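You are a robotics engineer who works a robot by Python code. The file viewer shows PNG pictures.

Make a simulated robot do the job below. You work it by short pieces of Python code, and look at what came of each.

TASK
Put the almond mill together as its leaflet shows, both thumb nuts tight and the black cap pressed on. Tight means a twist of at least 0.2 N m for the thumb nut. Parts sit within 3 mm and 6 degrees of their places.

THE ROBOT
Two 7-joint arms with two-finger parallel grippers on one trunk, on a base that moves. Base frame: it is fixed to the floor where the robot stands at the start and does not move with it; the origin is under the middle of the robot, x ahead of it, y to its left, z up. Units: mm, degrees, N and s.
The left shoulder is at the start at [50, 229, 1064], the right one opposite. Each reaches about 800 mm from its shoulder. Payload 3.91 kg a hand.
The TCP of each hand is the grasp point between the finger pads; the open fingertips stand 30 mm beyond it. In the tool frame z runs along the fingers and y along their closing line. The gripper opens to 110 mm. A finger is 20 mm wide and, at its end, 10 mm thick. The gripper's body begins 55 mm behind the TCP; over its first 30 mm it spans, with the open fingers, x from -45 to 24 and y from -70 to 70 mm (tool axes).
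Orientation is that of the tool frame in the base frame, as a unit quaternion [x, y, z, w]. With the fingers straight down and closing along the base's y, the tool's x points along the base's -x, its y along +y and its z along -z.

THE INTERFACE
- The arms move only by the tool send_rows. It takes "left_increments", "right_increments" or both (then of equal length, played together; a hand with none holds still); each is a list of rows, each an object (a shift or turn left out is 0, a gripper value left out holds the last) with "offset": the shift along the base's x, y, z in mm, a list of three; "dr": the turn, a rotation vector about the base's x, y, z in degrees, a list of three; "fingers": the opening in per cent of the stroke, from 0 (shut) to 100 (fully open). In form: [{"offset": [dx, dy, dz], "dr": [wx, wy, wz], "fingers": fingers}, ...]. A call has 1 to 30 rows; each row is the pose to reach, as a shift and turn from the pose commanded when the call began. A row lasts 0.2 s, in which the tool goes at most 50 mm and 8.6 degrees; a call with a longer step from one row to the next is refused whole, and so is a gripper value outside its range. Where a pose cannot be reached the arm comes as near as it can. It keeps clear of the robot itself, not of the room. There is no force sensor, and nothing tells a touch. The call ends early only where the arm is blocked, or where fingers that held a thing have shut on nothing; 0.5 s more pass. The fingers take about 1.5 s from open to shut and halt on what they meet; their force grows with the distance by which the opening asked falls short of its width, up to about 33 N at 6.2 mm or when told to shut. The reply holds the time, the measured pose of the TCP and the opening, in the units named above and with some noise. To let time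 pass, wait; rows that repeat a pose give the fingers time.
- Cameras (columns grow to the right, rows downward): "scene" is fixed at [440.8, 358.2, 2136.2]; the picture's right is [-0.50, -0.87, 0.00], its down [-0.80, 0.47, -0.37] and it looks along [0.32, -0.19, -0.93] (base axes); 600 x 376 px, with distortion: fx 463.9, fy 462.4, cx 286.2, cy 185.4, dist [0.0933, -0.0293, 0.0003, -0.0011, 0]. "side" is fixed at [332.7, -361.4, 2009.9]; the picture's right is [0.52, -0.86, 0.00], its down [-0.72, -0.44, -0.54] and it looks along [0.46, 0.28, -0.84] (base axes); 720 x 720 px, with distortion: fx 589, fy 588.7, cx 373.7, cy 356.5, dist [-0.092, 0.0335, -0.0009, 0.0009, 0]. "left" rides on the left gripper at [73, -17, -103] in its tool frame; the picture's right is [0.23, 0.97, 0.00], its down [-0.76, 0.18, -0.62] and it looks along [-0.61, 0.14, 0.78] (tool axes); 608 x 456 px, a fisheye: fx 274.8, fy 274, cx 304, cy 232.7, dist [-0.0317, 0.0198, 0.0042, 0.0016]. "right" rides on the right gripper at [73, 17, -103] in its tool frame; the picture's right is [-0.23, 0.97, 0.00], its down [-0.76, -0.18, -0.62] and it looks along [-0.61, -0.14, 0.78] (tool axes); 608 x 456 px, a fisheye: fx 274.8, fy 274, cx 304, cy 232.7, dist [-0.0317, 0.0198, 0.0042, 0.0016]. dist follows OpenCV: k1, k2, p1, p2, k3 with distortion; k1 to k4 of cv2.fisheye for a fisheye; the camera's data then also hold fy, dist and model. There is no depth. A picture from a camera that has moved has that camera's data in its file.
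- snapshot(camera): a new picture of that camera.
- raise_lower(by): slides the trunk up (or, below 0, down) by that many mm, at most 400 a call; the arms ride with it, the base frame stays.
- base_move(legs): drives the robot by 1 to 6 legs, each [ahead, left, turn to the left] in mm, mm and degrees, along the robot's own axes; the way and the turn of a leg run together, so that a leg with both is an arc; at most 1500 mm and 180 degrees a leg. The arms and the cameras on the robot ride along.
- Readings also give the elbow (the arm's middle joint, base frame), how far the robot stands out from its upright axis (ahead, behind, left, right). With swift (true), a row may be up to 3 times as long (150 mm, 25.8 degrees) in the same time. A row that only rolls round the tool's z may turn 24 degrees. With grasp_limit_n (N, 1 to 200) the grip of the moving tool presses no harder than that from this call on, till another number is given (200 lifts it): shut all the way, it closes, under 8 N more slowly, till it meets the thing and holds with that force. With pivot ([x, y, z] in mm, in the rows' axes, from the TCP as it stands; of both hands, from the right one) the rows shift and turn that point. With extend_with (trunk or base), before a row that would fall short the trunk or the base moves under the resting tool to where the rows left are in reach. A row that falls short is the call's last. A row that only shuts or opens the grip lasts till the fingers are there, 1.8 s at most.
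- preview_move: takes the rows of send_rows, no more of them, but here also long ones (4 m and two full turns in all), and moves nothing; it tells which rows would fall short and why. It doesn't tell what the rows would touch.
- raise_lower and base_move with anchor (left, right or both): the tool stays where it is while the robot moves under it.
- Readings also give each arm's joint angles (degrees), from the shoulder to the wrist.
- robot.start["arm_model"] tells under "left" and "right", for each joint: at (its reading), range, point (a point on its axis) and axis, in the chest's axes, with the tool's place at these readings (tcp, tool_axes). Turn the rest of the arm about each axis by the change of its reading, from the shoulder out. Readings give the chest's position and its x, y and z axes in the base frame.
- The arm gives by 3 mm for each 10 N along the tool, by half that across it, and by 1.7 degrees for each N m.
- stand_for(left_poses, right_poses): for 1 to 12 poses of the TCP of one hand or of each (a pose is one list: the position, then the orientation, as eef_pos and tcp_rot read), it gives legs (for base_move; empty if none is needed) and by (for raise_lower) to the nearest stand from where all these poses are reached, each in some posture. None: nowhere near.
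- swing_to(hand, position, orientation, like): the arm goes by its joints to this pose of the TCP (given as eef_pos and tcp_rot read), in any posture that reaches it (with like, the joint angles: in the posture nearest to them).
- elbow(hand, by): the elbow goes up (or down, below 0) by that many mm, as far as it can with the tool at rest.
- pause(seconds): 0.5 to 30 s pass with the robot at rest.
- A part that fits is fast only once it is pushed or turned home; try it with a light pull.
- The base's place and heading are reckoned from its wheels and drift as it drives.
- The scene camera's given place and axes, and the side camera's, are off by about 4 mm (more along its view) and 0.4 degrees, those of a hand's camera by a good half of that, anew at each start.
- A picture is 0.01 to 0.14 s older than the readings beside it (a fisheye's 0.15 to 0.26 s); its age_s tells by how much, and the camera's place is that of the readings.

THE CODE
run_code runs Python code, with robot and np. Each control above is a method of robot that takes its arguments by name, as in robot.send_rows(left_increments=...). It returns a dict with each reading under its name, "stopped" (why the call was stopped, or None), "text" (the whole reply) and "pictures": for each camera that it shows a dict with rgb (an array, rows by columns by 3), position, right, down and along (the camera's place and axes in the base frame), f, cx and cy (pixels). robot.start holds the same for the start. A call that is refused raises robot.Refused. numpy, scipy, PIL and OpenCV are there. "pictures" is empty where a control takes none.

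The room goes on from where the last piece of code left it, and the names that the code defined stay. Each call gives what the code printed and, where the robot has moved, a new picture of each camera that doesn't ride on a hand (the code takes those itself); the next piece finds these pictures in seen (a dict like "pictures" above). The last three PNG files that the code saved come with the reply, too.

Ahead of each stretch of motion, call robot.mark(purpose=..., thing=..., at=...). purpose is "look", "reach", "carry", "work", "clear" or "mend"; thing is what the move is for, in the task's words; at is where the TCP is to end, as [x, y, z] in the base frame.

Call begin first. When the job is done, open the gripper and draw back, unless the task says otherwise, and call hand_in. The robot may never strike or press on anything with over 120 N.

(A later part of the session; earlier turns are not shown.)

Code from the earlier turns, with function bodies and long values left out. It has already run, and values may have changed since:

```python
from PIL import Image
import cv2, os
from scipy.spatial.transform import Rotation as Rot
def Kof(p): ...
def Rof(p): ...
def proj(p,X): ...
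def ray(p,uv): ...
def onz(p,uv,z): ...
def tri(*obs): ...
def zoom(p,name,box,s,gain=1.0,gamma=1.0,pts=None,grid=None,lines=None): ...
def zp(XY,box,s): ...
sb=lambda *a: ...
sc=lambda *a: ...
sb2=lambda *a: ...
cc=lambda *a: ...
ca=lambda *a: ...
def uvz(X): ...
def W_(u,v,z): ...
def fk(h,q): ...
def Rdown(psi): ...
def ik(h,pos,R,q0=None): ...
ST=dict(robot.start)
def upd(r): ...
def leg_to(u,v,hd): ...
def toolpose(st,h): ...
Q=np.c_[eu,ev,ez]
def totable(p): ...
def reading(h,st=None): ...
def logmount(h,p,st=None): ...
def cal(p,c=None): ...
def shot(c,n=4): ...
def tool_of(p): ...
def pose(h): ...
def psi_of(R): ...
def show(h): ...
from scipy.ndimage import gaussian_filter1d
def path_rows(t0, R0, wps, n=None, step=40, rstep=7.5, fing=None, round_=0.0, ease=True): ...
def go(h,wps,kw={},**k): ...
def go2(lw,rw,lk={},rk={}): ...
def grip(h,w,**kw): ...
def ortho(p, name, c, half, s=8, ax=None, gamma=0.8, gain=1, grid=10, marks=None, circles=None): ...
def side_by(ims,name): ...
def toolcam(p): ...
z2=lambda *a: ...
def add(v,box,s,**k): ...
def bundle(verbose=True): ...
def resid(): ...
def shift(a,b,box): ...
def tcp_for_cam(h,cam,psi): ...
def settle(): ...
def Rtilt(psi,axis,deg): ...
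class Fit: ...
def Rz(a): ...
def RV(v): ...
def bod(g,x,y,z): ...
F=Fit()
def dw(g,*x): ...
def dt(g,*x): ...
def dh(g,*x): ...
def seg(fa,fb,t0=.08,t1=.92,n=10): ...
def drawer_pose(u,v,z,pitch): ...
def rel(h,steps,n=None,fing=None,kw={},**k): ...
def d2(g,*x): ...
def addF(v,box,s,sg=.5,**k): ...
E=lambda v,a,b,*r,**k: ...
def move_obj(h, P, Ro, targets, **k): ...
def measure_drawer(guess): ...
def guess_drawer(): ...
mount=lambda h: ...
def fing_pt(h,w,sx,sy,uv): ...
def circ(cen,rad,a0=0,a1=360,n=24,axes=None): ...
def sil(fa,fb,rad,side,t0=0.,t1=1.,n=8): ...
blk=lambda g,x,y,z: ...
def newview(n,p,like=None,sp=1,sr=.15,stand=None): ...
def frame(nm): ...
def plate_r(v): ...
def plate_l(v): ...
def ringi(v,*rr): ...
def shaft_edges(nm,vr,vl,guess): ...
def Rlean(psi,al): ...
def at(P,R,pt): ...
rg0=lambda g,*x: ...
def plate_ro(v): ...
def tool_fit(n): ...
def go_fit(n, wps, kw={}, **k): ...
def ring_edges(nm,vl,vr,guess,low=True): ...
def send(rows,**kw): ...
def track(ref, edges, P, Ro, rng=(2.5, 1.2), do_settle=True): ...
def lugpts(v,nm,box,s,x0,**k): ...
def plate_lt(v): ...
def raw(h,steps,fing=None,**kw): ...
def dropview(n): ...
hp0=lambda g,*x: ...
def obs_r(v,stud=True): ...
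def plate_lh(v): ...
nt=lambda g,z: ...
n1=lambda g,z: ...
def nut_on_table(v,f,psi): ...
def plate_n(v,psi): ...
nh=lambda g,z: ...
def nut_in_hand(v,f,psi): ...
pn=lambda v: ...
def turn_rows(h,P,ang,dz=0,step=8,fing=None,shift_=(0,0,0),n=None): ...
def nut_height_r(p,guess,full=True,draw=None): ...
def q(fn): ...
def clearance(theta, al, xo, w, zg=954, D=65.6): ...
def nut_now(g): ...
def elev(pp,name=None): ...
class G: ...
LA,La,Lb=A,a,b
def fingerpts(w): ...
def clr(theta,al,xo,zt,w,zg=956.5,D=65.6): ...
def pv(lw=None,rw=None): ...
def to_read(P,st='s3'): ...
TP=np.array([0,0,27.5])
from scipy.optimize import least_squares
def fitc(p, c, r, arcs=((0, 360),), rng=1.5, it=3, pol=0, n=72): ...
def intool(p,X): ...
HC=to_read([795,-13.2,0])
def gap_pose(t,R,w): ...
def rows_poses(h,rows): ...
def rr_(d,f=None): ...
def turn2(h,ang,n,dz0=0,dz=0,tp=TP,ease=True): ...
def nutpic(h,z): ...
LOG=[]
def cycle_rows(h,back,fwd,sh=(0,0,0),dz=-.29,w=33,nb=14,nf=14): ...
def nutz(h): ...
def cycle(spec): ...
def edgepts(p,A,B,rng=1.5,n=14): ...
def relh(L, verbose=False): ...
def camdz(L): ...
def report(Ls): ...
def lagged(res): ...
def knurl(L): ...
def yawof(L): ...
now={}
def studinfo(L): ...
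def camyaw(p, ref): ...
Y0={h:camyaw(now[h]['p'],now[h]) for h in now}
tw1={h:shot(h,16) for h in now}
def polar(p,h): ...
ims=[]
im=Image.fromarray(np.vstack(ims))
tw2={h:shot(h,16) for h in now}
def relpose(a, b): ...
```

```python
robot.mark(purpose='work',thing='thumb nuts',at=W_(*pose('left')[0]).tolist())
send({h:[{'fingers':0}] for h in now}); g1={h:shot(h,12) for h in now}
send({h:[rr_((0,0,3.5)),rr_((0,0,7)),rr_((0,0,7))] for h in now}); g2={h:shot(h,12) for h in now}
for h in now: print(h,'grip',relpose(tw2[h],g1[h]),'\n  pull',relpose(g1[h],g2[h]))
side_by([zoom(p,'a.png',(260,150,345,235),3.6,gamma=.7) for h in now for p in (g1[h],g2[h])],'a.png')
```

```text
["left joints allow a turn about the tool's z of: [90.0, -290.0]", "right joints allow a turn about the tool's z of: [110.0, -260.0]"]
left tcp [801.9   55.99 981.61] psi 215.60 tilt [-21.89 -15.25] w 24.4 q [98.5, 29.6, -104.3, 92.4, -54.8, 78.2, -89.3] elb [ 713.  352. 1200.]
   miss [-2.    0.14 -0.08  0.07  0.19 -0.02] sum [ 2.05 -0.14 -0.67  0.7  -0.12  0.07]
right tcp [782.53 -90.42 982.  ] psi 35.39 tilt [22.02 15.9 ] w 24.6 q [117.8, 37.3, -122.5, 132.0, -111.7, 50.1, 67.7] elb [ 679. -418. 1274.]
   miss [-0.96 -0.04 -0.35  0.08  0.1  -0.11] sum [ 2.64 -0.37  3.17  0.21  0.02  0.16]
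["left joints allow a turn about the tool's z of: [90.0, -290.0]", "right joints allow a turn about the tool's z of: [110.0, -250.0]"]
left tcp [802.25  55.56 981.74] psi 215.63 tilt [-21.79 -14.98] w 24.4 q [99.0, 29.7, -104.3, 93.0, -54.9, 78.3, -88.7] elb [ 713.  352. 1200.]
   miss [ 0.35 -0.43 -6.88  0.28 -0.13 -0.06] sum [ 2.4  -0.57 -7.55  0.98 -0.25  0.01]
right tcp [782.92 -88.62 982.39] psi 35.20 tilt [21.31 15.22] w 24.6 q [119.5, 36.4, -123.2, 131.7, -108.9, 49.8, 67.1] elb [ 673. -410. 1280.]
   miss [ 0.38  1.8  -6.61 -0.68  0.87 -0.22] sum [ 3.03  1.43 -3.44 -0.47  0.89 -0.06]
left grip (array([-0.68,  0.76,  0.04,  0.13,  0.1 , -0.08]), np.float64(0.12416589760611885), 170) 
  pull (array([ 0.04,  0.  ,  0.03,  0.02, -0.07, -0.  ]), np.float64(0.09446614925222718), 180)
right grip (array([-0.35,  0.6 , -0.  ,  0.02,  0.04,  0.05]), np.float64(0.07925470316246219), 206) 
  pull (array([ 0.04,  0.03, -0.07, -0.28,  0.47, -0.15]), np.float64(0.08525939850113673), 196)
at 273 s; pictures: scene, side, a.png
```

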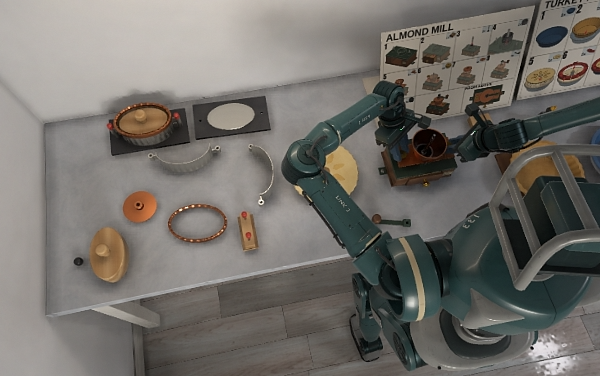

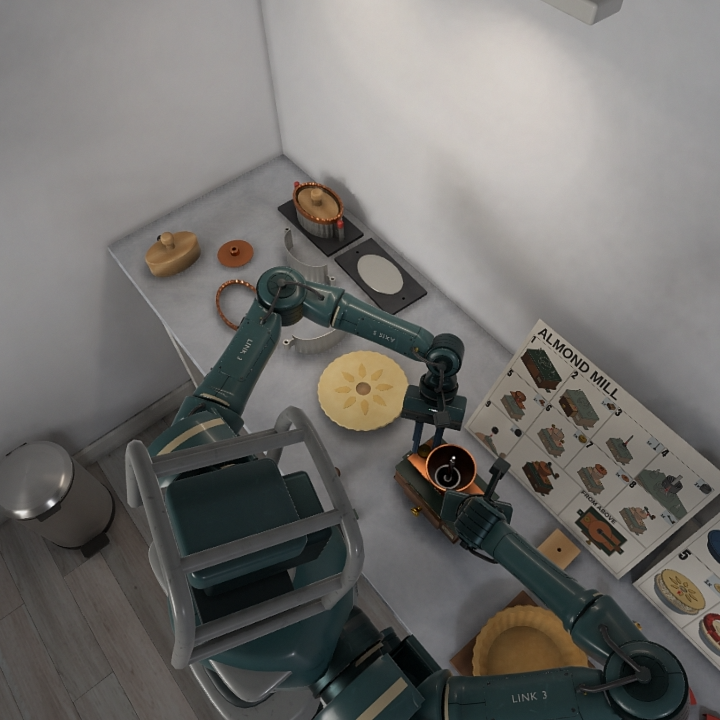

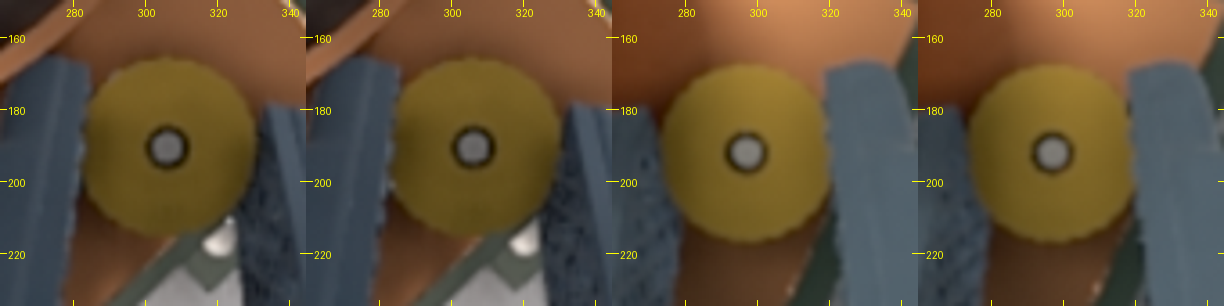

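```python
def phase(p,h):
    v,rad,psi=polar(p,h); A_=np.arange(0,360,.5); out=[]; tot=0
    for cen in (psi,psi+180):
        w=np.clip((58-abs((A_-cen+180)%360-180))/15,0,1)
        if h=='left' and cen!=psi: w=w*np.clip((30-abs((A_-10+180)%360-180))/10,0,1)
        S=np.fft.rfft(np.clip(rad,-.4,.4)*w); tot=tot+S[24]; out.append('%.2f@%5.1f'%(abs(S[24])/w.sum()*2,(-np.degrees(np.angle(S[24]))/24)%15))
    return (-np.degrees(np.angle(tot))/24)%15,out,psi
for h in ('left','right'):
    for nm,p,c in [(L['turned'],L['p'],L['c']) for L in LOG if L['h']==h]+[(n_,d[h] if n_!='now' else d[h]['p'],now[h]['c']) for n_,d in (('now',now),('tw1',tw1),('tw2',tw2),('g1',g1),('g2',g2))]:
        ph,o,psi=phase(p,h); y=camyaw(p,dict(p=p,c=c,h=h))[-2:].mean()
        print(h,nm,'psi %.1f stale %.1f phase %.1f world %.1f'%(psi,y,ph,(ph+y)%15),o)
```

```text
left 193 psi 218.8 stale 2.8 phase 2.7 world 5.5 ['0.13@  2.9', '0.14@  2.3']
left 295 psi 219.0 stale 0.6 phase 6.0 world 6.5 ['0.16@  6.1', '0.15@  5.7']
left 397 psi 218.9 stale 3.1 phase 8.7 world 11.8 ['0.18@  9.1', '0.19@  7.7']
left 499 psi 218.9 stale 3.0 phase 10.8 world 13.8 ['0.17@ 10.8', '0.14@ 10.8']
left 601 psi 219.2 stale 2.5 phase 0.7 world 3.2 ['0.11@  0.6', '0.10@  1.1']
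left 707 psi 216.6 stale 0.4 phase 12.5 world 12.9 ['0.18@ 12.8', '0.16@ 12.0']
left 813 psi 217.2 stale 0.3 phase 12.8 world 13.1 ['0.17@ 12.6', '0.18@ 13.2']
left 919 psi 216.9 stale 0.5 phase 9.5 world 10.0 ['0.14@ 10.0', '0.12@  8.2']
left 1025 psi 216.8 stale 2.6 phase 8.2 world 10.9 ['0.13@  8.2', '0.14@  8.3']
left 1131 psi 217.0 stale 2.1 phase 7.4 world 9.4 ['0.14@  7.5', '0.14@  7.1']
left 1237 psi 216.8 stale 1.7 phase 6.1 world 7.8 ['0.16@  6.3', '0.17@  5.8']
left 1343 psi 216.9 stale 1.4 phase 5.4 world 6.8 ['0.14@  5.4', '0.13@  5.5']
left 1449 psi 217.2 stale 0.8 phase 4.5 world 5.4 ['0.11@  4.3', '0.10@  5.0']
left 1555 psi 217.0 stale 1.0 phase 3.1 world 4.1 ['0.15@  3.2', '0.16@  2.9']
left 1661 psi 217.2 stale 2.3 phase 1.3 world 3.6 ['0.15@  1.3', '0.08@  1.2']
left now psi 217.2 stale 0.1 phase 3.6 world 3.7 ['0.12@  3.8', '0.13@  3.4']
left tw1 psi 215.7 stale 0.1 phase 3.9 world 4.0 ['0.14@  3.8', '0.13@  4.2']
left tw2 psi 215.5 stale 0.2 phase 3.2 world 3.4 ['0.15@  3.5', '0.11@  2.4']
left g1 psi 215.6 stale 0.1 phase 4.0 world 4.1 ['0.15@  4.1', '0.14@  3.8']
left g2 psi 215.6 stale 0.2 phase 3.9 world 4.1 ['0.13@  4.1', '0.13@  3.6']
right 381 psi 38.8 stale 3.1 phase 8.1 world 11.2 ['0.16@  8.1', '0.06@  8.1']
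right 483 psi 39.0 stale 0.1 phase 10.7 world 10.8 ['0.12@ 10.4', '0.11@ 11.0']
right 585 psi 38.8 stale 3.4 phase 12.2 world 0.6 ['0.16@ 12.1', '0.12@ 12.3']
right 687 psi 38.9 stale 3.5 phase 2.0 world 5.5 ['0.12@  1.7', '0.12@  2.4']
right 789 psi 38.8 stale 3.1 phase 5.4 world 8.5 ['0.13@  5.3', '0.12@  5.6']
right 895 psi 36.9 stale 0.2 phase 5.8 world 6.1 ['0.08@  5.2', '0.10@  6.3']
right 1001 psi 37.0 stale 1.0 phase 4.1 world 5.1 ['0.11@  4.2', '0.13@  4.1']
right 1107 psi 36.9 stale 0.5 phase 5.8 world 6.3 ['0.11@  5.2', '0.10@  6.4']
right 1213 psi 36.6 stale 3.5 phase 3.7 world 7.2 ['0.11@  4.1', '0.13@  3.5']
right 1319 psi 36.9 stale 1.8 phase 5.4 world 7.2 ['0.09@  4.8', '0.16@  5.7']
right 1425 psi 36.7 stale 2.3 phase 3.9 world 6.2 ['0.08@  3.2', '0.12@  4.4']
right 1531 psi 37.0 stale 2.3 phase 13.9 world 1.2 ['0.12@ 13.8', '0.14@ 14.1']
right 1637 psi 37.0 stale 1.2 phase 14.9 world 1.2 ['0.13@ 14.5', '0.11@  0.4']
right 1743 psi 37.1 stale 1.3 phase 13.9 world 0.2 ['0.13@ 13.3', '0.14@ 14.5']
right 1849 psi 37.0 stale 3.4 phase 11.4 world 14.8 ['0.15@ 11.3', '0.16@ 11.4']
right now psi 37.0 stale 0.1 phase 14.7 world 14.8 ['0.12@ 14.2', '0.11@  0.3']
right tw1 psi 35.4 stale 0.2 phase 14.6 world 14.8 ['0.13@ 14.7', '0.11@ 14.6']
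right tw2 psi 35.6 stale -0.0 phase 14.9 world 14.9 ['0.12@ 14.8', '0.13@  0.1']
right g1 psi 35.4 stale 0.1 phase 14.9 world 15.0 ['0.09@ 14.3', '0.11@  0.4']
right g2 psi 35.2 stale 0.2 phase 14.5 world 14.7 ['0.09@ 14.1', '0.10@ 14.8']
at 273 s; pictures: none, as the robot has not moved
```

```python
CH=to_read([623.5,66.5,867.5]); tr,Rr=pose('right')
print(ST.keys()); print({k:v for k,v in ST.items() if 'chest' in k or 'trunk' in k or 'stands' in k})
for al in (28,14,0,-14):
    for ps in (254,74):
        w=[(tr+[-30,-40,40],Rr)]
        for f in np.linspace(0,1,8)[1:]: w.append(at((1-f)*np.array([740,-130,1000])+f*(CH+[0,0,50]),Rlean(35+(ps-35)*f,28+(al-28)*f),TP))
        w.append(at(CH,Rlean(ps,al),TP)); print(al,ps,end=' '); pv(None,w)
```

```text
dict_keys(['stopped', 'text', 'clock', 'left_eef_pos', 'left_tcp_rot', 'left_gripper_width', 'left_joint angles', 'left_elbow', 'right_eef_pos', 'right_tcp_rot', 'right_gripper_width', 'right_joint angles', 'right_elbow', 'trunk travel left (down, up)', 'robot x, y, heading', 'stands out', 'chest position', 'chest axes', 'pictures', 'arm_model', "left joints allow a turn about the tool's z of", "right joints allow a turn about the tool's z of"])
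{'trunk travel left (down, up)': [-384.0, 119.0], 'stands out': [543.0, 295.0, 433.0, 469.0], 'chest position': [366.4, -141.2, 1162.7], 'chest axes': [[0.9486, -0.3166, -0.002], [0.3166, 0.9486, -0.0006], [0.0021, -0.0001, 1.0]]}
28 254 right hand would fall short: row 6, 7, 8, 9 (row 6: the arm would meet the other arm; short by 19.0 mm and 15.0 degrees; another posture of the arm reaches the last pose; with extend_with the robot looks for a place from which the rows are in reach)
28 74 right hand would fall short: row 2, 3, 4, 5, 6 (row 2: joint 4 at its end (1 is at the shoulder); short by 18.0 mm and 2.0 degrees; another posture of the arm reaches the last pose; with extend_with the robot looks for a place from which the rows are in reach)
14 254 right hand would fall short: row 7, 8, 9 (row 7: the arm would meet the robot's body; short by 10.0 mm and 82.0 degrees; another posture of the arm reaches the last pose; with extend_with the robot looks for a place from which the rows are in reach)
14 74 right hand would fall short: row 2 (row 2: joint 4 at its end (1 is at the shoulder); short by 11.0 mm and 1.0 degrees; another posture of the arm reaches the last pose; with extend_with the robot looks for a place from which the rows are in reach)
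0 254 right hand would fall short: row 7, 8, 9 (row 7: joint 6, 7 at its end (1 is at the shoulder); short by 10.0 mm and 86.0 degrees; another posture of the arm reaches the last pose; with extend_with the robot looks for a place from which the rows are in reach)
0 74 every row is in reach
-14 254 right hand would fall short: row 7, 8, 9 (row 7: joint 6, 7 at its end (1 is at the shoulder); short by 9.0 mm and 83.0 degrees; another posture of the arm reaches the last pose; with extend_with the robot looks for a place from which the rows are in reach)
-14 74 every row is in reach
at 273 s; pictures: scene, side
```

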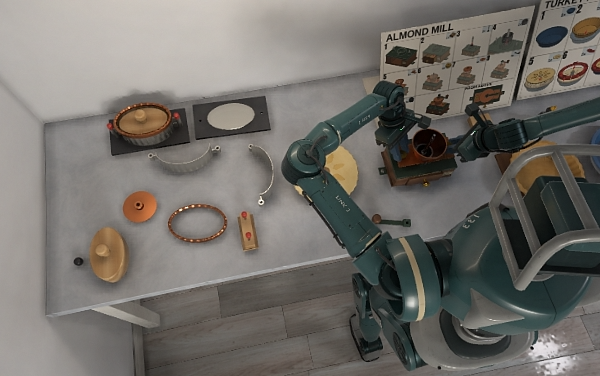

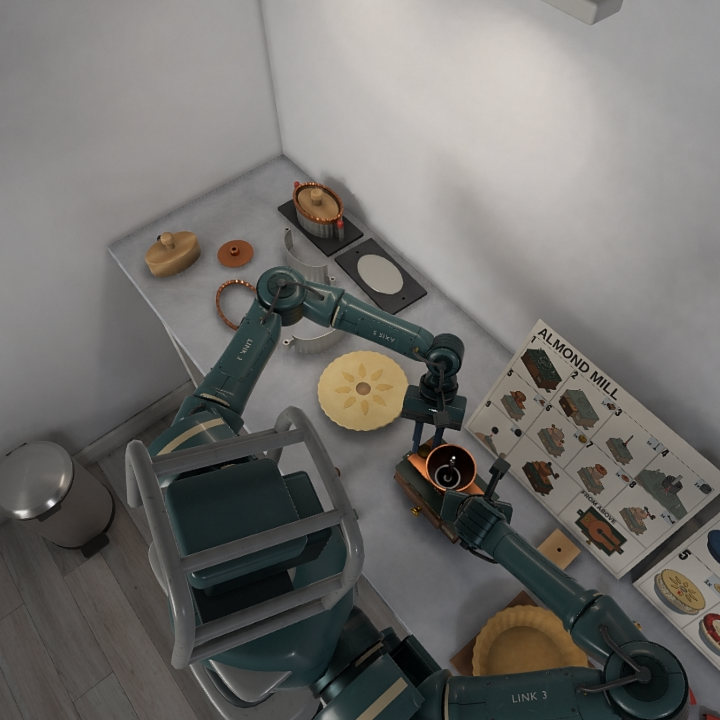

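```python
Pc=np.array([632,100,872.]); cand=[]
for v in F.views:
    if v.startswith('t'): continue
    c=F.cam(v); uv=proj(c,Pc); d=np.linalg.norm(c['position']-Pc); Xc=Rof(c)@(Pc-c['position'])
    if c['name'] in('left','right') and Xc[2]>0 and 20<uv[0]<590 and 15<uv[1]<275 and np.hypot(uv[0]-304,uv[1]-232)<290: cand.append((round(d),v,uv.round()))
cand.sort(key=lambda x:x[0]); print(cand[:14])
ims=[]
for d,v,uv in cand[:6]:
    x,y=uv.astype(int); ims.append(zoom(F.cam(v),'a.png',(max(x-60,0),max(y-60,0),max(x-60,0)+120,max(y-60,0)+120),4,gamma=.6))
side_by(ims[:3],'a.png'); side_by(ims[3:],'b.png')
```

```text
[(192, 'd14', array([492., 161.])), (200, 'd12', array([479., 167.])), (204, 'd9', array([470., 179.])), (205, 'd11', array([472., 179.])), (215, 'd7', array([457., 182.])), (243, 'd6', array([434., 176.])), (283, 'l24', array([137.,  37.])), (309, 'l37', array([431.,  66.])), (315, 'l34b', array([428.,  66.])), (316, 'l32', array([429.,  66.])), (317, 'l33', array([429.,  65.])), (318, 'l31', array([427.,  66.])), (319, 'l28', array([427.,  67.])), (354, 'l46', array([410., 250.]))]
at 273 s; pictures: a.png, b.png
```

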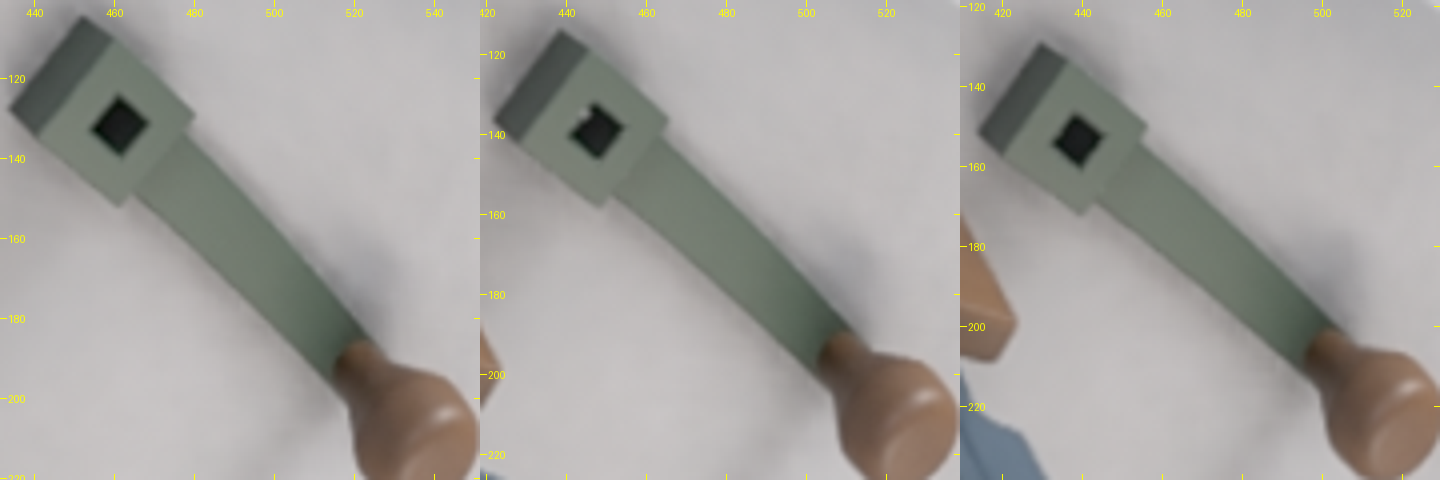

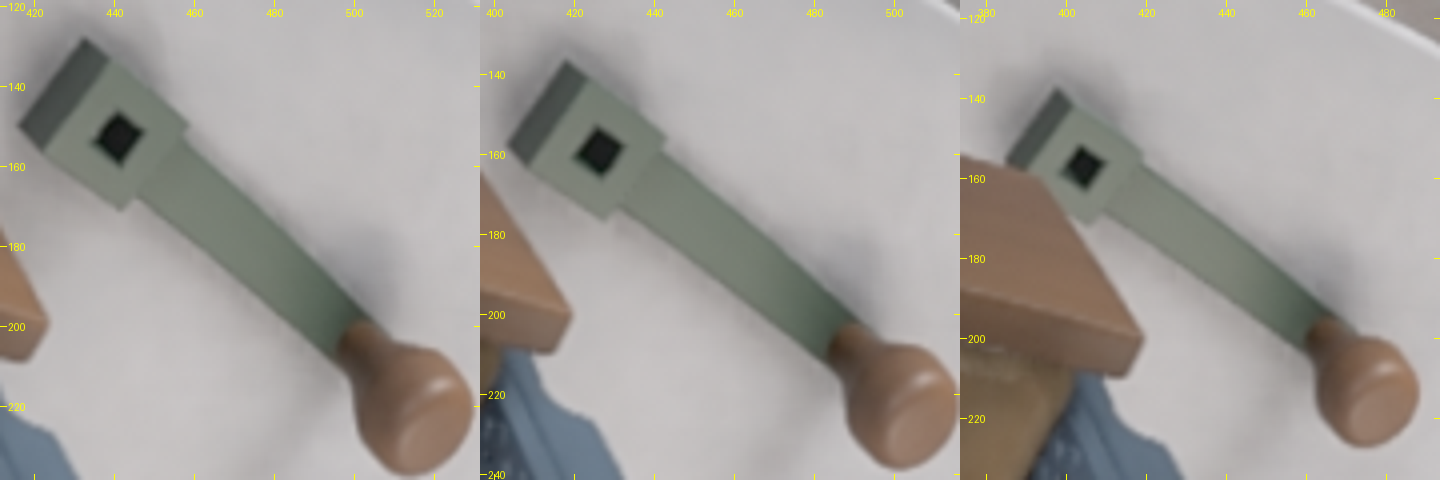

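```python
print([(d,v,F.cam(v)['position'].round()) for d,v,uv in cand])
ims=[]
for c in [F.cam('d14'),F.cam('l24'),F.cam('l37'),g2['left']]:
    ims.append(ortho(c,None,[635,112,873],(70,30),s=8,gamma=.6))
o=Image.new('RGB',(ims[0].width,ims[0].height*2)); o.paste(ims[0],(0,0)); o.paste(ims[1],(0,ims[0].height)); o.save('a.png')
o.paste(ims[2],(0,0)); o.paste(ims[3],(0,ims[0].height)); o.save('b.png')
zoom(g2['left'],'c.png',(0,0,608,456),2,gamma=.7)
```

```text
[(192, 'd14', array([ 598.,  -29., 1010.])), (200, 'd12', array([ 596.,  -29., 1021.])), (204, 'd9', array([ 596.,  -28., 1026.])), (205, 'd11', array([ 588.,  -31., 1023.])), (215, 'd7', array([ 586.,  -29., 1038.])), (243, 'd6', array([ 568.,  -30., 1067.])), (283, 'l24', array([ 640.,  289., 1083.])), (309, 'l37', array([ 794.,  -29., 1102.])), (315, 'l34b', array([ 789.,  -29., 1113.])), (316, 'l32', array([ 789.,  -28., 1115.])), (317, 'l33', array([ 789.,  -29., 1115.])), (318, 'l31', array([ 789.,  -28., 1117.])), (319, 'l28', array([ 791.,  -27., 1118.])), (354, 'l46', array([ 813.,  -86., 1113.])), (356, 'l102', array([ 812.,  -85., 1116.])), (363, 'l101', array([ 811.,  -86., 1127.])), (367, 'r3', array([ 683., -204., 1073.])), (368, 'r4', array([ 683., -204., 1073.])), (368, 'r5', array([ 684., -204., 1073.])), (368, 'r6', array([ 682., -203., 1074.])), (368, 'r7', array([ 683., -204., 1073.])), (368, 'r11', array([ 684., -204., 1073.])), (368, 'r12', array([ 684., -204., 1074.])), (368, 'r16', array([ 684., -204., 1073.])), (371, 'l45', array([ 812.,  -85., 1138.])), (446, 'l44', array([ 815.,  -80., 1237.])), (512, 'r0', array([ 341.,  -34., 1272.])), (566, 'l0', array([ 368.,  275., 1341.]))]
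at 273 s; pictures: a.png, b.png, c.png
```

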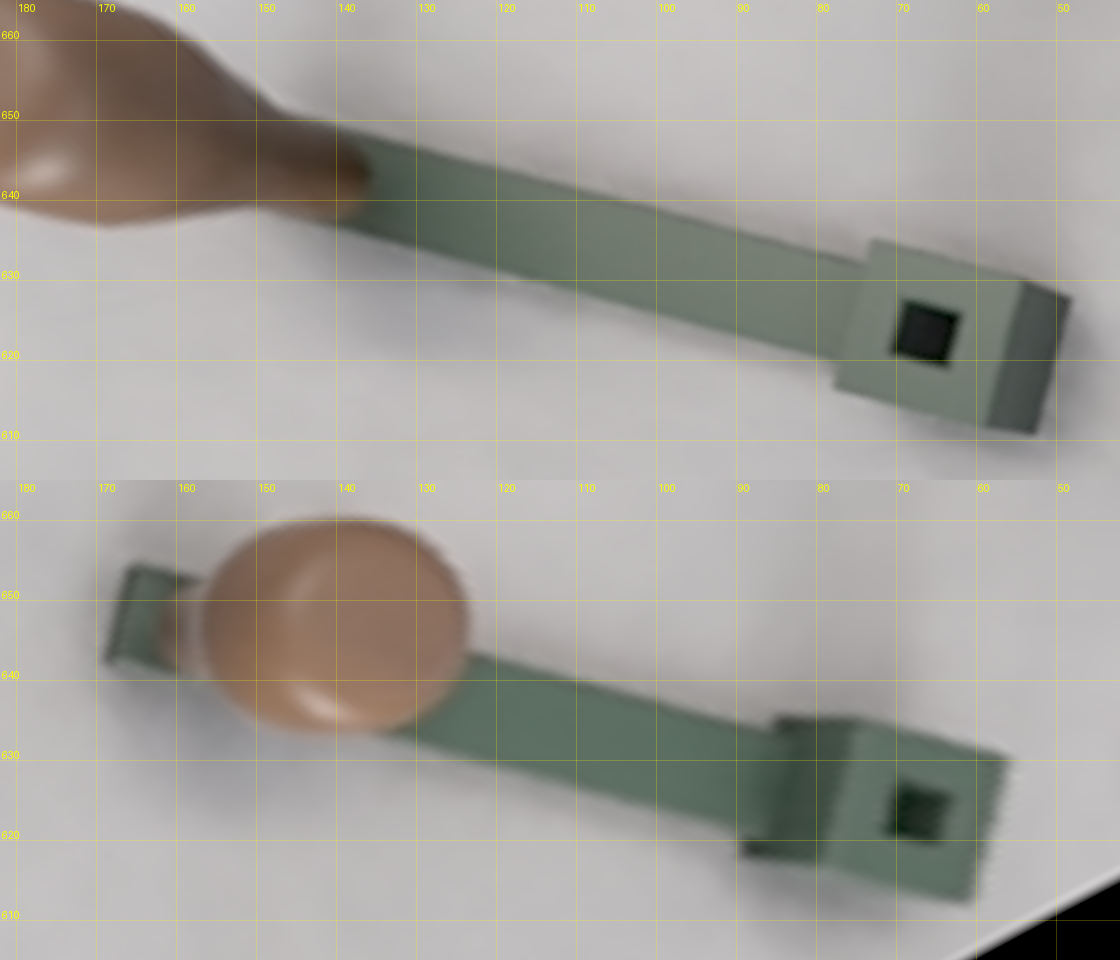

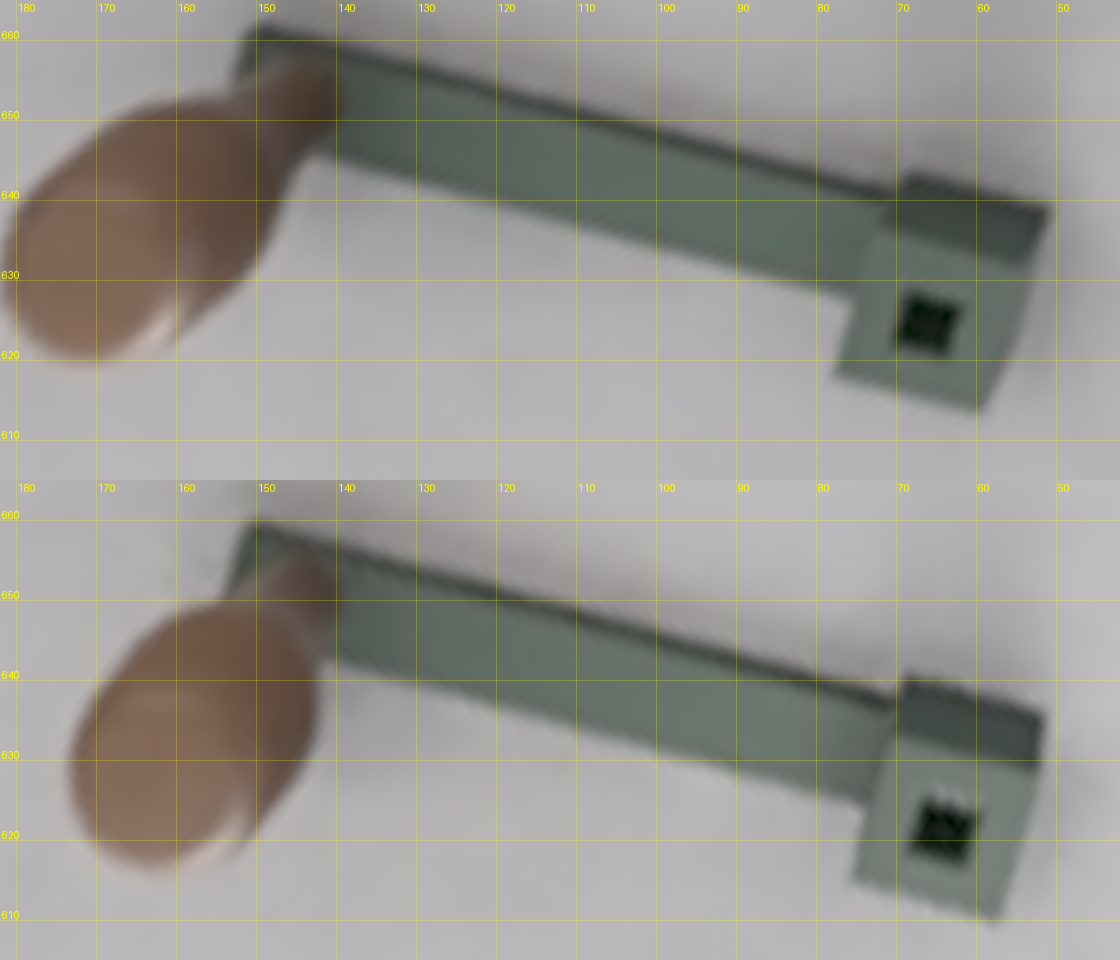

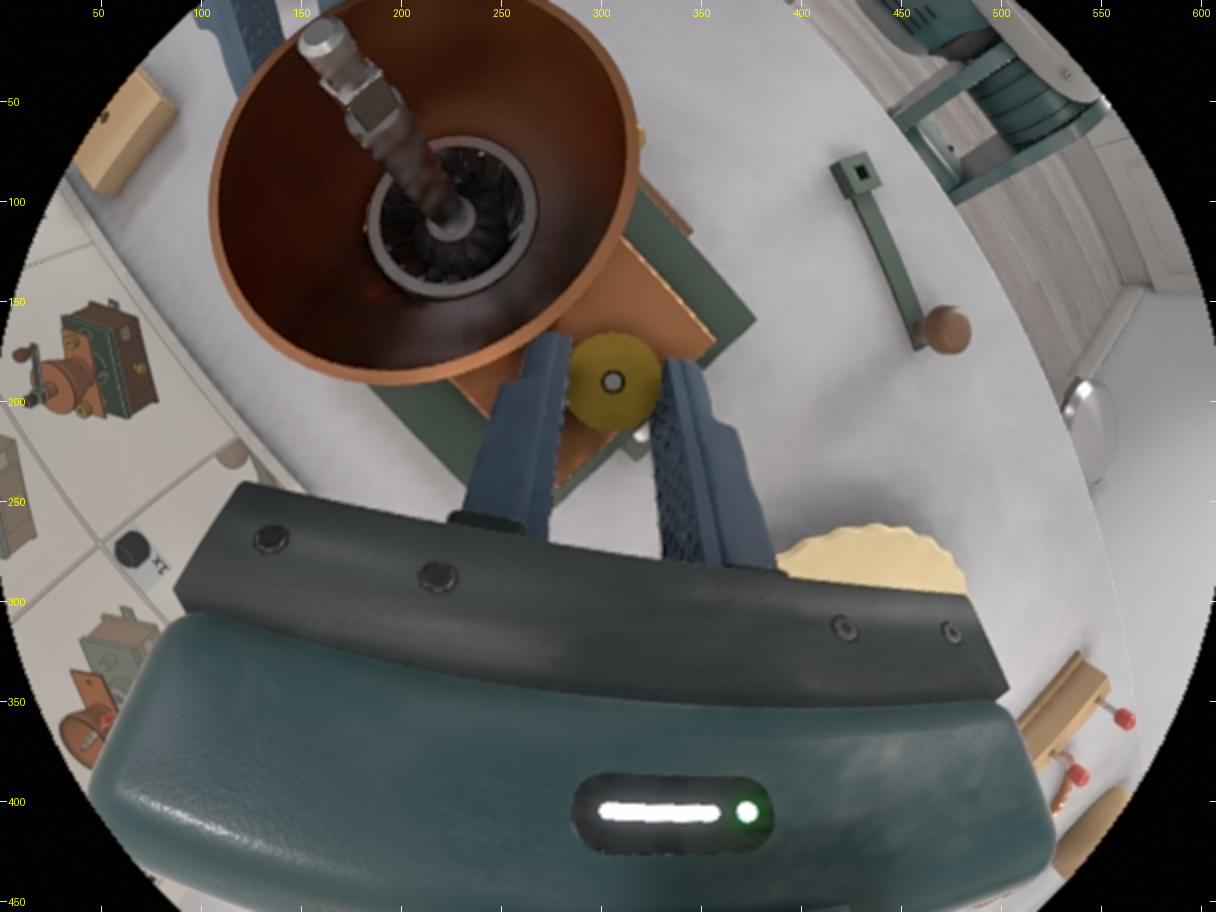

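```python
tl,Rl=pose('left'); tr,Rr=pose('right'); SH=np.array([26,230,0.]); TOPm=np.array([HC[0],HC[1],1028.])
for pp,pf in ((255,90),(165,0)):
  for al in (28,14,0):
    w=[(tr+[0,-30,30],Rr),(tr+[0,-30,60],Rr)]
    for f in np.linspace(0,1,9)[1:]: w.append(at((1-f)*np.array([770,-120,1010])+f*(CH+[0,0,50]),Rlean(35+(pp-35)*f,28+(al-28)*min(1,2*f)),TP))
    w.append(at(CH,Rlean(pp,al),TP)); n1=len(w)
    for f in np.linspace(0,1,7): w.append(at((1-f)*(CH+[0,0,100])+f*(TOPm-SH+[0,0,30]),Rlean(pp+(pf-pp)*f,al),TP))
    w.append(at(TOPm-SH,Rlean(pf,al),TP))
    l=[(tl+[0,30,30],Rl)]+[at([790,560,1030],Rlean(270,28),TP)]*(len(w)-1)
    print(pp,al,n1,len(w),end=' '); pv(l,w)
```

```text
255 28 11 19 right hand would fall short: row 9, 10, 11, 12, 13, 14 (row 9: the arm would meet the robot's body; short by 8.0 mm and 74.0 degrees; another posture of the arm reaches the last pose; with extend_with the robot looks for a place from which the rows are in reach)
255 14 11 19 right hand would fall short: row 9, 10, 11, 12, 13, 14 (row 9: the arm would meet the robot's body; short by 8.0 mm and 76.0 degrees; another posture of the arm reaches the last pose; with extend_with the robot looks for a place from which the rows are in reach)
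255 0 11 19 right hand would fall short: row 9, 10, 11, 12, 13, 14 (row 9: joint 6, 7 at its end (1 is at the shoulder); short by 9.0 mm and 80.0 degrees; another posture of the arm reaches the last pose; with extend_with the robot looks for a place from which the rows are in reach)
165 28 11 19 right hand would fall short: row 16, 17, 18 (row 16: joint 4 at its end (1 is at the shoulder); short by 6.0 mm and 4.0 degrees; another posture of the arm reaches the last pose; with extend_with the robot looks for a place from which the rows are in reach)
165 14 11 19 every row is in reach
165 0 11 19 right hand would fall short: row 12 (row 12: the arm would meet the robot's body; short by 33.0 mm and 0.0 degrees; another posture of the arm reaches the last pose; with extend_with the robot looks for a place from which the rows are in reach)
at 273 s; pictures: scene, side
```

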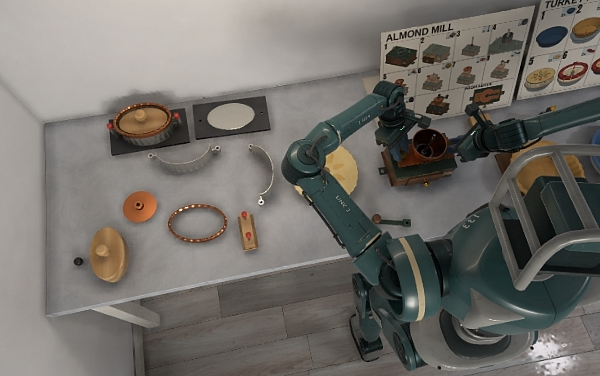

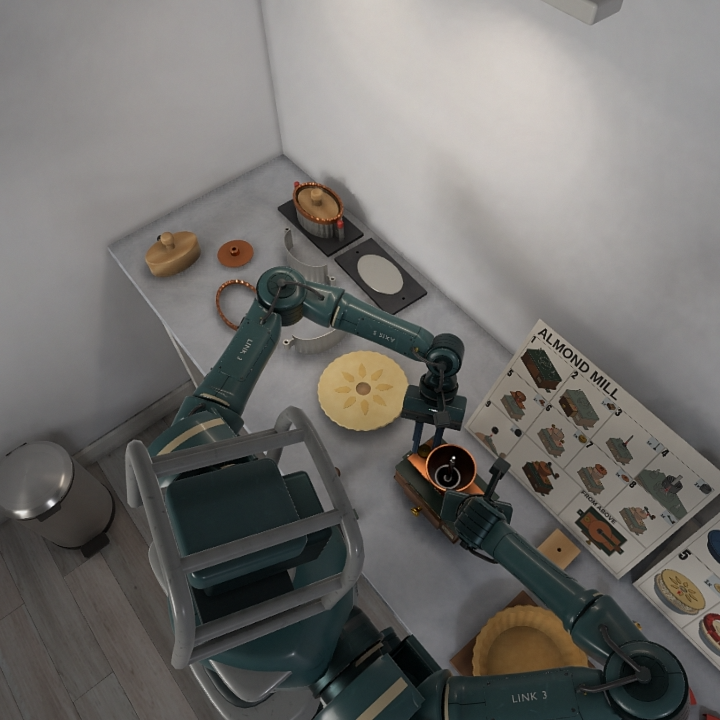

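```python
tl,Rl=pose('left'); tr,Rr=pose('right')
LID=to_read([816.6,800.3,878]); CAP=to_read([687.5,967,872]); print(LID,CAP)
Pl=tl+Rl@TP; Pr=tr+Rr@TP
lw=[at(Pl+[20,16,12],Rl,TP),at(Pl+[25,70,45],Rlean(225,28),TP),at([775,545,990],Rlean(315,28),TP)]
lw=[at(Pl+[20,16,12],Rl,TP),at(Pl+[25,70,45],Rlean(228,28),TP),at([805,335,1020],Rlean(316,28),TP),at([775,545,985],Rlean(400,28),TP)]
rw=[at(Pr+[-20,-16,12],Rr,TP),at(Pr+[-30,-70,45],Rlean(48,26),TP),at([700,-385,1010],Rlean(120,20),TP)]
a=path_rows(tl,Rl,lw,step=30,rstep=8.1,round_=.3); b=path_rows(tr,Rr,rw,n=len(a),step=30,round_=.3); print(len(a))
for (t1,R1),(t2,R2) in list(zip(rows_poses('left',a),rows_poses('right',b)))[:8]: print(t1+R1@TP,gap_pose(t1,R1,32),t2+R2@TP,gap_pose(t2,R2,32))
l=lw+[at(LID-SH,Rlean(400,28),TP),at(LID-SH+[0,0,120],Rlean(400,28),TP),at([800,150,1080],Rlean(340,28),TP),at(TOPm-SH+[0,0,45],Rlean(290,28),TP),at(TOPm-SH+[0,0,-15],Rlean(290,28),TP),at([800,300,1080],Rdown(270),TP),at(CAP-SH+[0,0,130],Rdown(270),TP),at(CAP-SH,Rdown(270),TP),at(CAP-SH+[0,0,130],Rdown(270),TP),at([800,300,1080],Rdown(270),TP),at(TOPm-SH+[0,0,45],Rdown(240),TP),at(TOPm-SH+[0,0,10],Rdown(240),TP)]
w=[rw[0]]+rw+[rw[-1]]*5+[at(CH-SH+[0,0,60],Rlean(165,20),TP),at(CH-SH,Rlean(165,20),TP),at(np.array([690,60,1030])-SH,Rlean(110,20),TP),at(TOPm-SH+[0,0,32],Rlean(0,20),TP),at(TOPm-SH,Rlean(0,20),TP)]+[at(np.array([740,-170,1060])-SH,Rlean(70,20),TP)]*2
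print(len(l),len(w)); pv(l,w)
```

```text
[820.57 796.51 878.  ] [692.84 964.25 872.  ]
27
[798.92  54.13 961.65] [11.2 97.  29.5  6.5] [789.4  -84.32 960.18] [ 6.8  3.  28.3  5.3]
[810.67  67.97 971.33] [ 25.5 113.1  39.2  16.4] [781.59 -90.88 965.05] [14.5  3.1 33.2 10.2]
[814.22  91.25 985.8 ] [ 45.1 139.7  53.8  35.2] [ 773.83 -100.87  971.92] [24.6 10.6 40.1 17.2]
[816.21 114.84 999.53] [ 66.7 167.1  73.1  59. ] [ 770.34 -112.8   979.41] [35.3 21.1 47.6 26. ]
[ 815.69  134.13 1003.7 ] [ 87.8 188.8  87.5  74.9] [ 767.99 -125.32  987.08] [46.1 33.6 55.4 37.5]
[ 814.55  152.43 1005.28] [108.3 209.4 100.4  91.1] [ 765.65 -137.88  994.68] [57.  47.1 65.  50. ]
[ 813.53  170.95 1006.85] [129.5 230.6 115.6 109.3] [ 763.13 -150.33 1000.91] [70.4 60.2 75.4 61.8]
[ 812.58  189.69 1008.42] [151.1 252.4 133.  128.8] [ 760.08 -162.38 1003.17] [84.2 71.8 83.6 71.6]
16 16
left hand would fall short: row 4, 5, 6, 7, 15, 16 (row 4: joint 6, 7 at its end (1 is at the shoulder); short by 95.0 mm and 131.0 degrees; no clear posture reaches the last pose from here; it does with the base -71.0 mm ahead and -71.0 to the left; with extend_with the robot looks for a place from which the rows are in reach)
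at 273 s; pictures: scene, side
```

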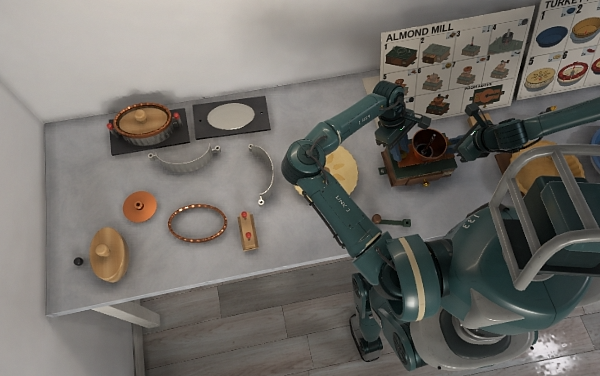

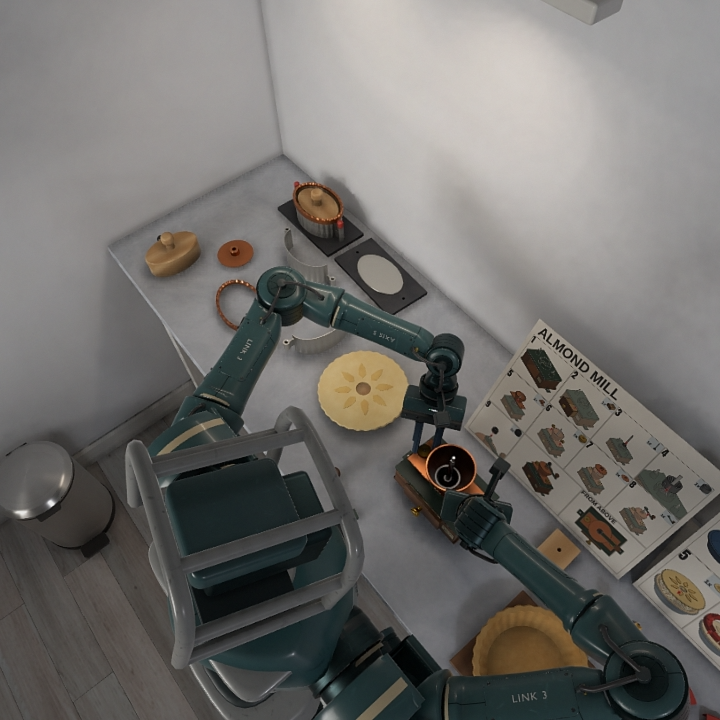

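```python
def pvs(lw=None,rw=None):
    kw={}
    for h,w in (('left',lw),('right',rw)):
        if w is None: continue
        t,R=pose(h); rows=[]; prev=np.zeros(3)
        for P,R2 in w:
            v=np.degrees(Rot.from_matrix(R2@R.T).as_rotvec()); nn=np.linalg.norm(v)
            if nn>1:
                v2=v*(nn-360)/nn
                if np.linalg.norm(v2-prev)<np.linalg.norm(v-prev): v=v2
            prev=v; rows.append({'offset':(Q@(np.array(P)-t)).tolist(),'dr':(Q@v).tolist()})
        kw[h+'_increments']=rows
    return robot.preview_move(**kw)['text'][:150]
for SH_ in ([26,230,0],[0,240,0],[10,200,0],[0,130,0]):
    for ps,al in ((240,0),(280,0),(280,12),(290,28)):
        l=lw[:2]+[at(TOPm-SH_+[0,0,45],Rlean(ps,al),TP),at(TOPm-SH_+[0,0,10],Rlean(ps,al),TP)]
        w=[rw[0],at([700,-500,1010],Rlean(120,20),TP)]; w+=[w[-1]]*2
        print(SH_,ps,al,pvs(l,w))
    for ps,al in ((270,0),(270,8),(270,15),(450,0)):
        l=lw[:3]+[at(CAP-SH_+[0,0,130],Rlean(ps,al),TP),at(CAP-SH_,Rlean(ps,al),TP)]
        print('  cap',SH_,ps,al,pvs(l))
```

```text
[26, 230, 0] 240 0 left hand would fall short: row 3, 4 (row 3: joint 2 at its end (1 is at the shoulder); short by 37.0 mm and 3.0 degrees; no clear posture reaches the
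[26, 230, 0] 280 0 left hand would fall short: row 3, 4 (row 3: the arm would meet the robot's body; short by 43.0 mm and 6.0 degrees; no clear posture reaches the last 
[26, 230, 0] 280 12 every row is in reach
[26, 230, 0] 290 28 every row is in reach
  cap [26, 230, 0] 270 0 every row is in reach
  cap [26, 230, 0] 270 8 every row is in reach
  cap [26, 230, 0] 270 15 left hand would fall short: row 4, 5 (row 4: the arm is stretched; short by 15.0 mm and 1.0 degrees; no clear posture reaches the last pose from here;
  cap [26, 230, 0] 450 0 every row is in reach
[0, 240, 0] 240 0 left hand would fall short: row 3, 4 (row 3: joint 2 at its end (1 is at the shoulder); short by 44.0 mm and 3.0 degrees; no clear posture reaches the
[0, 240, 0] 280 0 left hand would fall short: row 3, 4 (row 3: the arm would meet the robot's body; short by 54.0 mm and 8.0 degrees; no clear posture reaches the last 
[0, 240, 0] 280 12 left hand would fall short: row 3 (row 3: the arm would meet the robot's body; short by 16.0 mm and 2.0 degrees; the last pose is in reach with the tr
[0, 240, 0] 290 28 every row is in reach
  cap [0, 240, 0] 270 0 every row is in reach
  cap [0, 240, 0] 270 8 every row is in reach
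  cap [0, 240, 0] 270 15 left hand would fall short: row 4, 5 (row 4: the arm is stretched; short by 16.0 mm and 2.0 degrees; no clear posture reaches the last pose from here;
  cap [0, 240, 0] 450 0 every row is in reach
[10, 200, 0] 240 0 left hand would fall short: row 3, 4 (row 3: the arm would meet the robot's body; short by 14.0 mm and 1.0 degrees; the last pose is in reach with the
[10, 200, 0] 280 0 left hand would fall short: row 3, 4 (row 3: the arm would meet the robot's body; short by 21.0 mm and 3.0 degrees; the last pose is in reach with the
[10, 200, 0] 280 12 every row is in reach
[10, 200, 0] 290 28 every row is in reach
  cap [10, 200, 0] 270 0 every row is in reach
  cap [10, 200, 0] 270 8 left hand would fall short: row 4, 5 (row 4: the arm is stretched; short by 31.0 mm and 3.0 degrees; no clear posture reaches the last pose from here;
  cap [10, 200, 0] 270 15 left hand would fall short: row 4, 5 (row 4: the arm is stretched; short by 57.0 mm and 6.0 degrees; no clear posture reaches the last pose from here;
  cap [10, 200, 0] 450 0 every row is in reach
[0, 130, 0] 240 0 every row is in reach
[0, 130, 0] 280 0 every row is in reach
[0, 130, 0] 280 12 every row is in reach
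[0, 130, 0] 290 28 every row is in reach
  cap [0, 130, 0] 270 0 left hand would fall short: row 4, 5 (row 4: the arm is stretched; short by 89.0 mm and 10.0 degrees; no clear posture reaches the last pose from here
  cap [0, 130, 0] 270 8 left hand would fall short: row 4, 5 (row 4: the arm is stretched; short by 121.0 mm and 12.0 degrees; no clear posture reaches the last pose from her
  cap [0, 130, 0] 270 15 left hand would fall short: row 4, 5 (row 4: the arm is stretched; short by 142.0 mm and 13.0 degrees; no clear posture reaches the last pose from her
  cap [0, 130, 0] 450 0 left hand would fall short: row 4, 5 (row 4: joint 4 at its end (1 is at the shoulder); short by 70.0 mm and 19.0 degrees; no clear posture reaches th
at 273 s; pictures: scene, side
```

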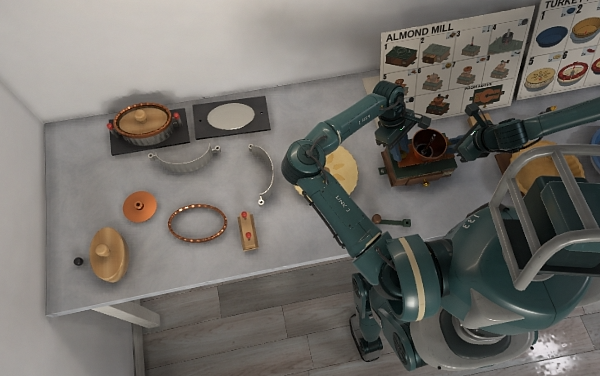

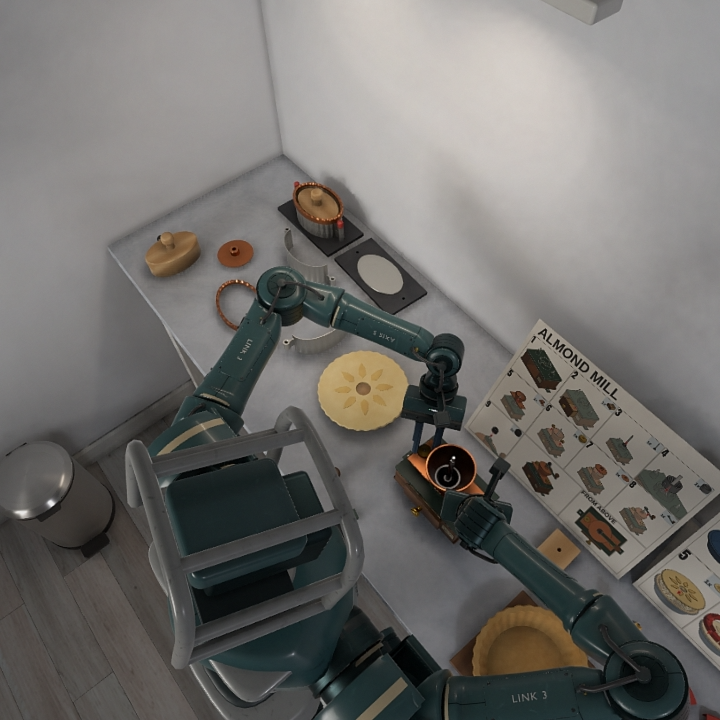

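```python
x,y,hd=ST['robot x, y, heading']; b0=Q.T@np.array([x,y,0]); print(b0,hd)
def eq(ws,b1,dh): 
    M=Rz(-dh); return [(b0+M@(np.array(P)-[b1[0],b1[1],0]),M@R) for P,R in ws]
for b1,dh in (((400,230),-12),((400,235),-15),((390,240),-18)):
    l=lw[:3]+eq([at(LID+[0,0,100],Rlean(385,28),TP),at(LID,Rlean(395,28),TP),at(LID+[0,0,120],Rlean(395,28),TP),at([860,380,1080],Rlean(340,28),TP),at(TOPm+[0,0,45],Rlean(290,28),TP),at(TOPm+[0,0,-15],Rlean(290,28),TP),at([860,500,1080],Rdown(270),TP),at(CAP+[0,0,130],Rdown(270),TP),at(CAP,Rdown(270),TP),at(CAP+[0,0,130],Rdown(270),TP),at([860,500,1080],Rdown(270),TP),at(TOPm+[0,0,60],Rdown(270),TP),at(TOPm+[0,0,10],Rdown(270),TP)],b1,dh)
    w=[rw[0]]+rw[:2]+eq([at([716,-170,1010],Rlean(120,20),TP)]*6+[at(CH+[0,0,60],Rlean(165,20),TP),at(CH,Rlean(165,20),TP),at(np.array([690,60,1030]),Rlean(110,20),TP),at(TOPm+[0,0,32],Rlean(0,20),TP),at(TOPm,Rlean(0,20),TP)]+[at(np.array([740,-170,1060]),Rlean(70,20),TP)]*2,b1,dh)
    print(b1,dh,pvs(l,w), l[3][0], w[3][0])
```

```text
[389.15 -14.6    0.  ] -18.5
Traceback (most recent call last):
  File "code122", line 7, in <module>
    print(b1,dh,pvs(l,w), l[3][0], w[3][0])
                ~~~^^^^^
  File "code121", line 13, in pvs
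    return robot.preview_move(**kw)['text'][:150]
           ~~~~~~~~~~~~~~~~~~^^^^^^
Refused: row 15 goes too far
at 273 s; pictures: scene, side
```

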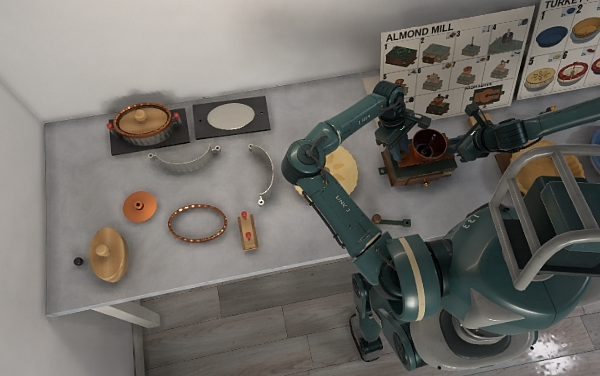

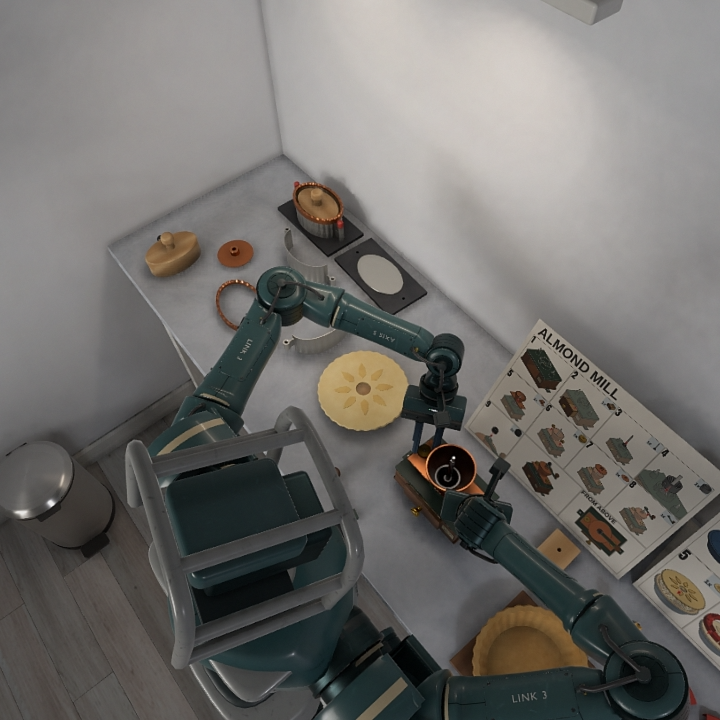

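```python
for b1,dh in (((400,230),-12),((400,235),-15),((390,240),-18)):
    l=lw[:3]+eq([at(LID+[0,0,100],Rlean(375,28),TP),at(LID,Rlean(385,28),TP),at(LID+[0,0,120],Rlean(385,28),TP),at([900,380,1080],Rlean(335,28),TP),at(TOPm+[0,0,45],Rlean(290,28),TP),at(TOPm+[0,0,-15],Rlean(290,28),TP),at(TOPm+[0,0,60],Rdown(270),TP),at(TOPm+[0,0,10],Rdown(270),TP)],b1,dh)
    w=[rw[0]]+rw[:2]+eq([at([716,-190,1010],Rlean(120,20),TP)]*8,b1,dh)
    print(b1,dh,pvs(l,w), l[3][0], w[3][0])
    l=lw[:2]+eq([at([860,500,1080],Rdown(270),TP),at(CAP+[0,0,130],Rdown(270),TP)]+[at(CAP,Rdown(270),TP)]*6,b1,dh)
    w=rw[:2]+eq([at([716,-190,1010],Rlean(120,20),TP),at(CH+[0,0,60],Rlean(165,20),TP),at(CH,Rlean(165,20),TP),at(CH+[10,0,60],Rlean(165,20),TP),at(np.array([690,60,1030]),Rlean(110,20),TP),at(TOPm+[0,0,32],Rlean(0,20),TP),at(TOPm,Rlean(0,20),TP),at(np.array([740,-170,1060]),Rlean(70,20),TP)],b1,dh)
    print('   ',pvs(l,w))
```

```text
(400, 230) -12 every row is in reach [ 671.25  621.11 1002.28] [ 791.87 -366.71 1035.84]
    every row is in reach
(400, 235) -15 every row is in reach [ 638.89  630.17 1002.28] [ 811.04 -349.98 1035.84]
    every row is in reach
(390, 240) -18 every row is in reach [ 615.85  640.69 1002.28] [ 839.07 -329.11 1035.84]
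    every row is in reach
at 273 s; pictures: scene, side
```

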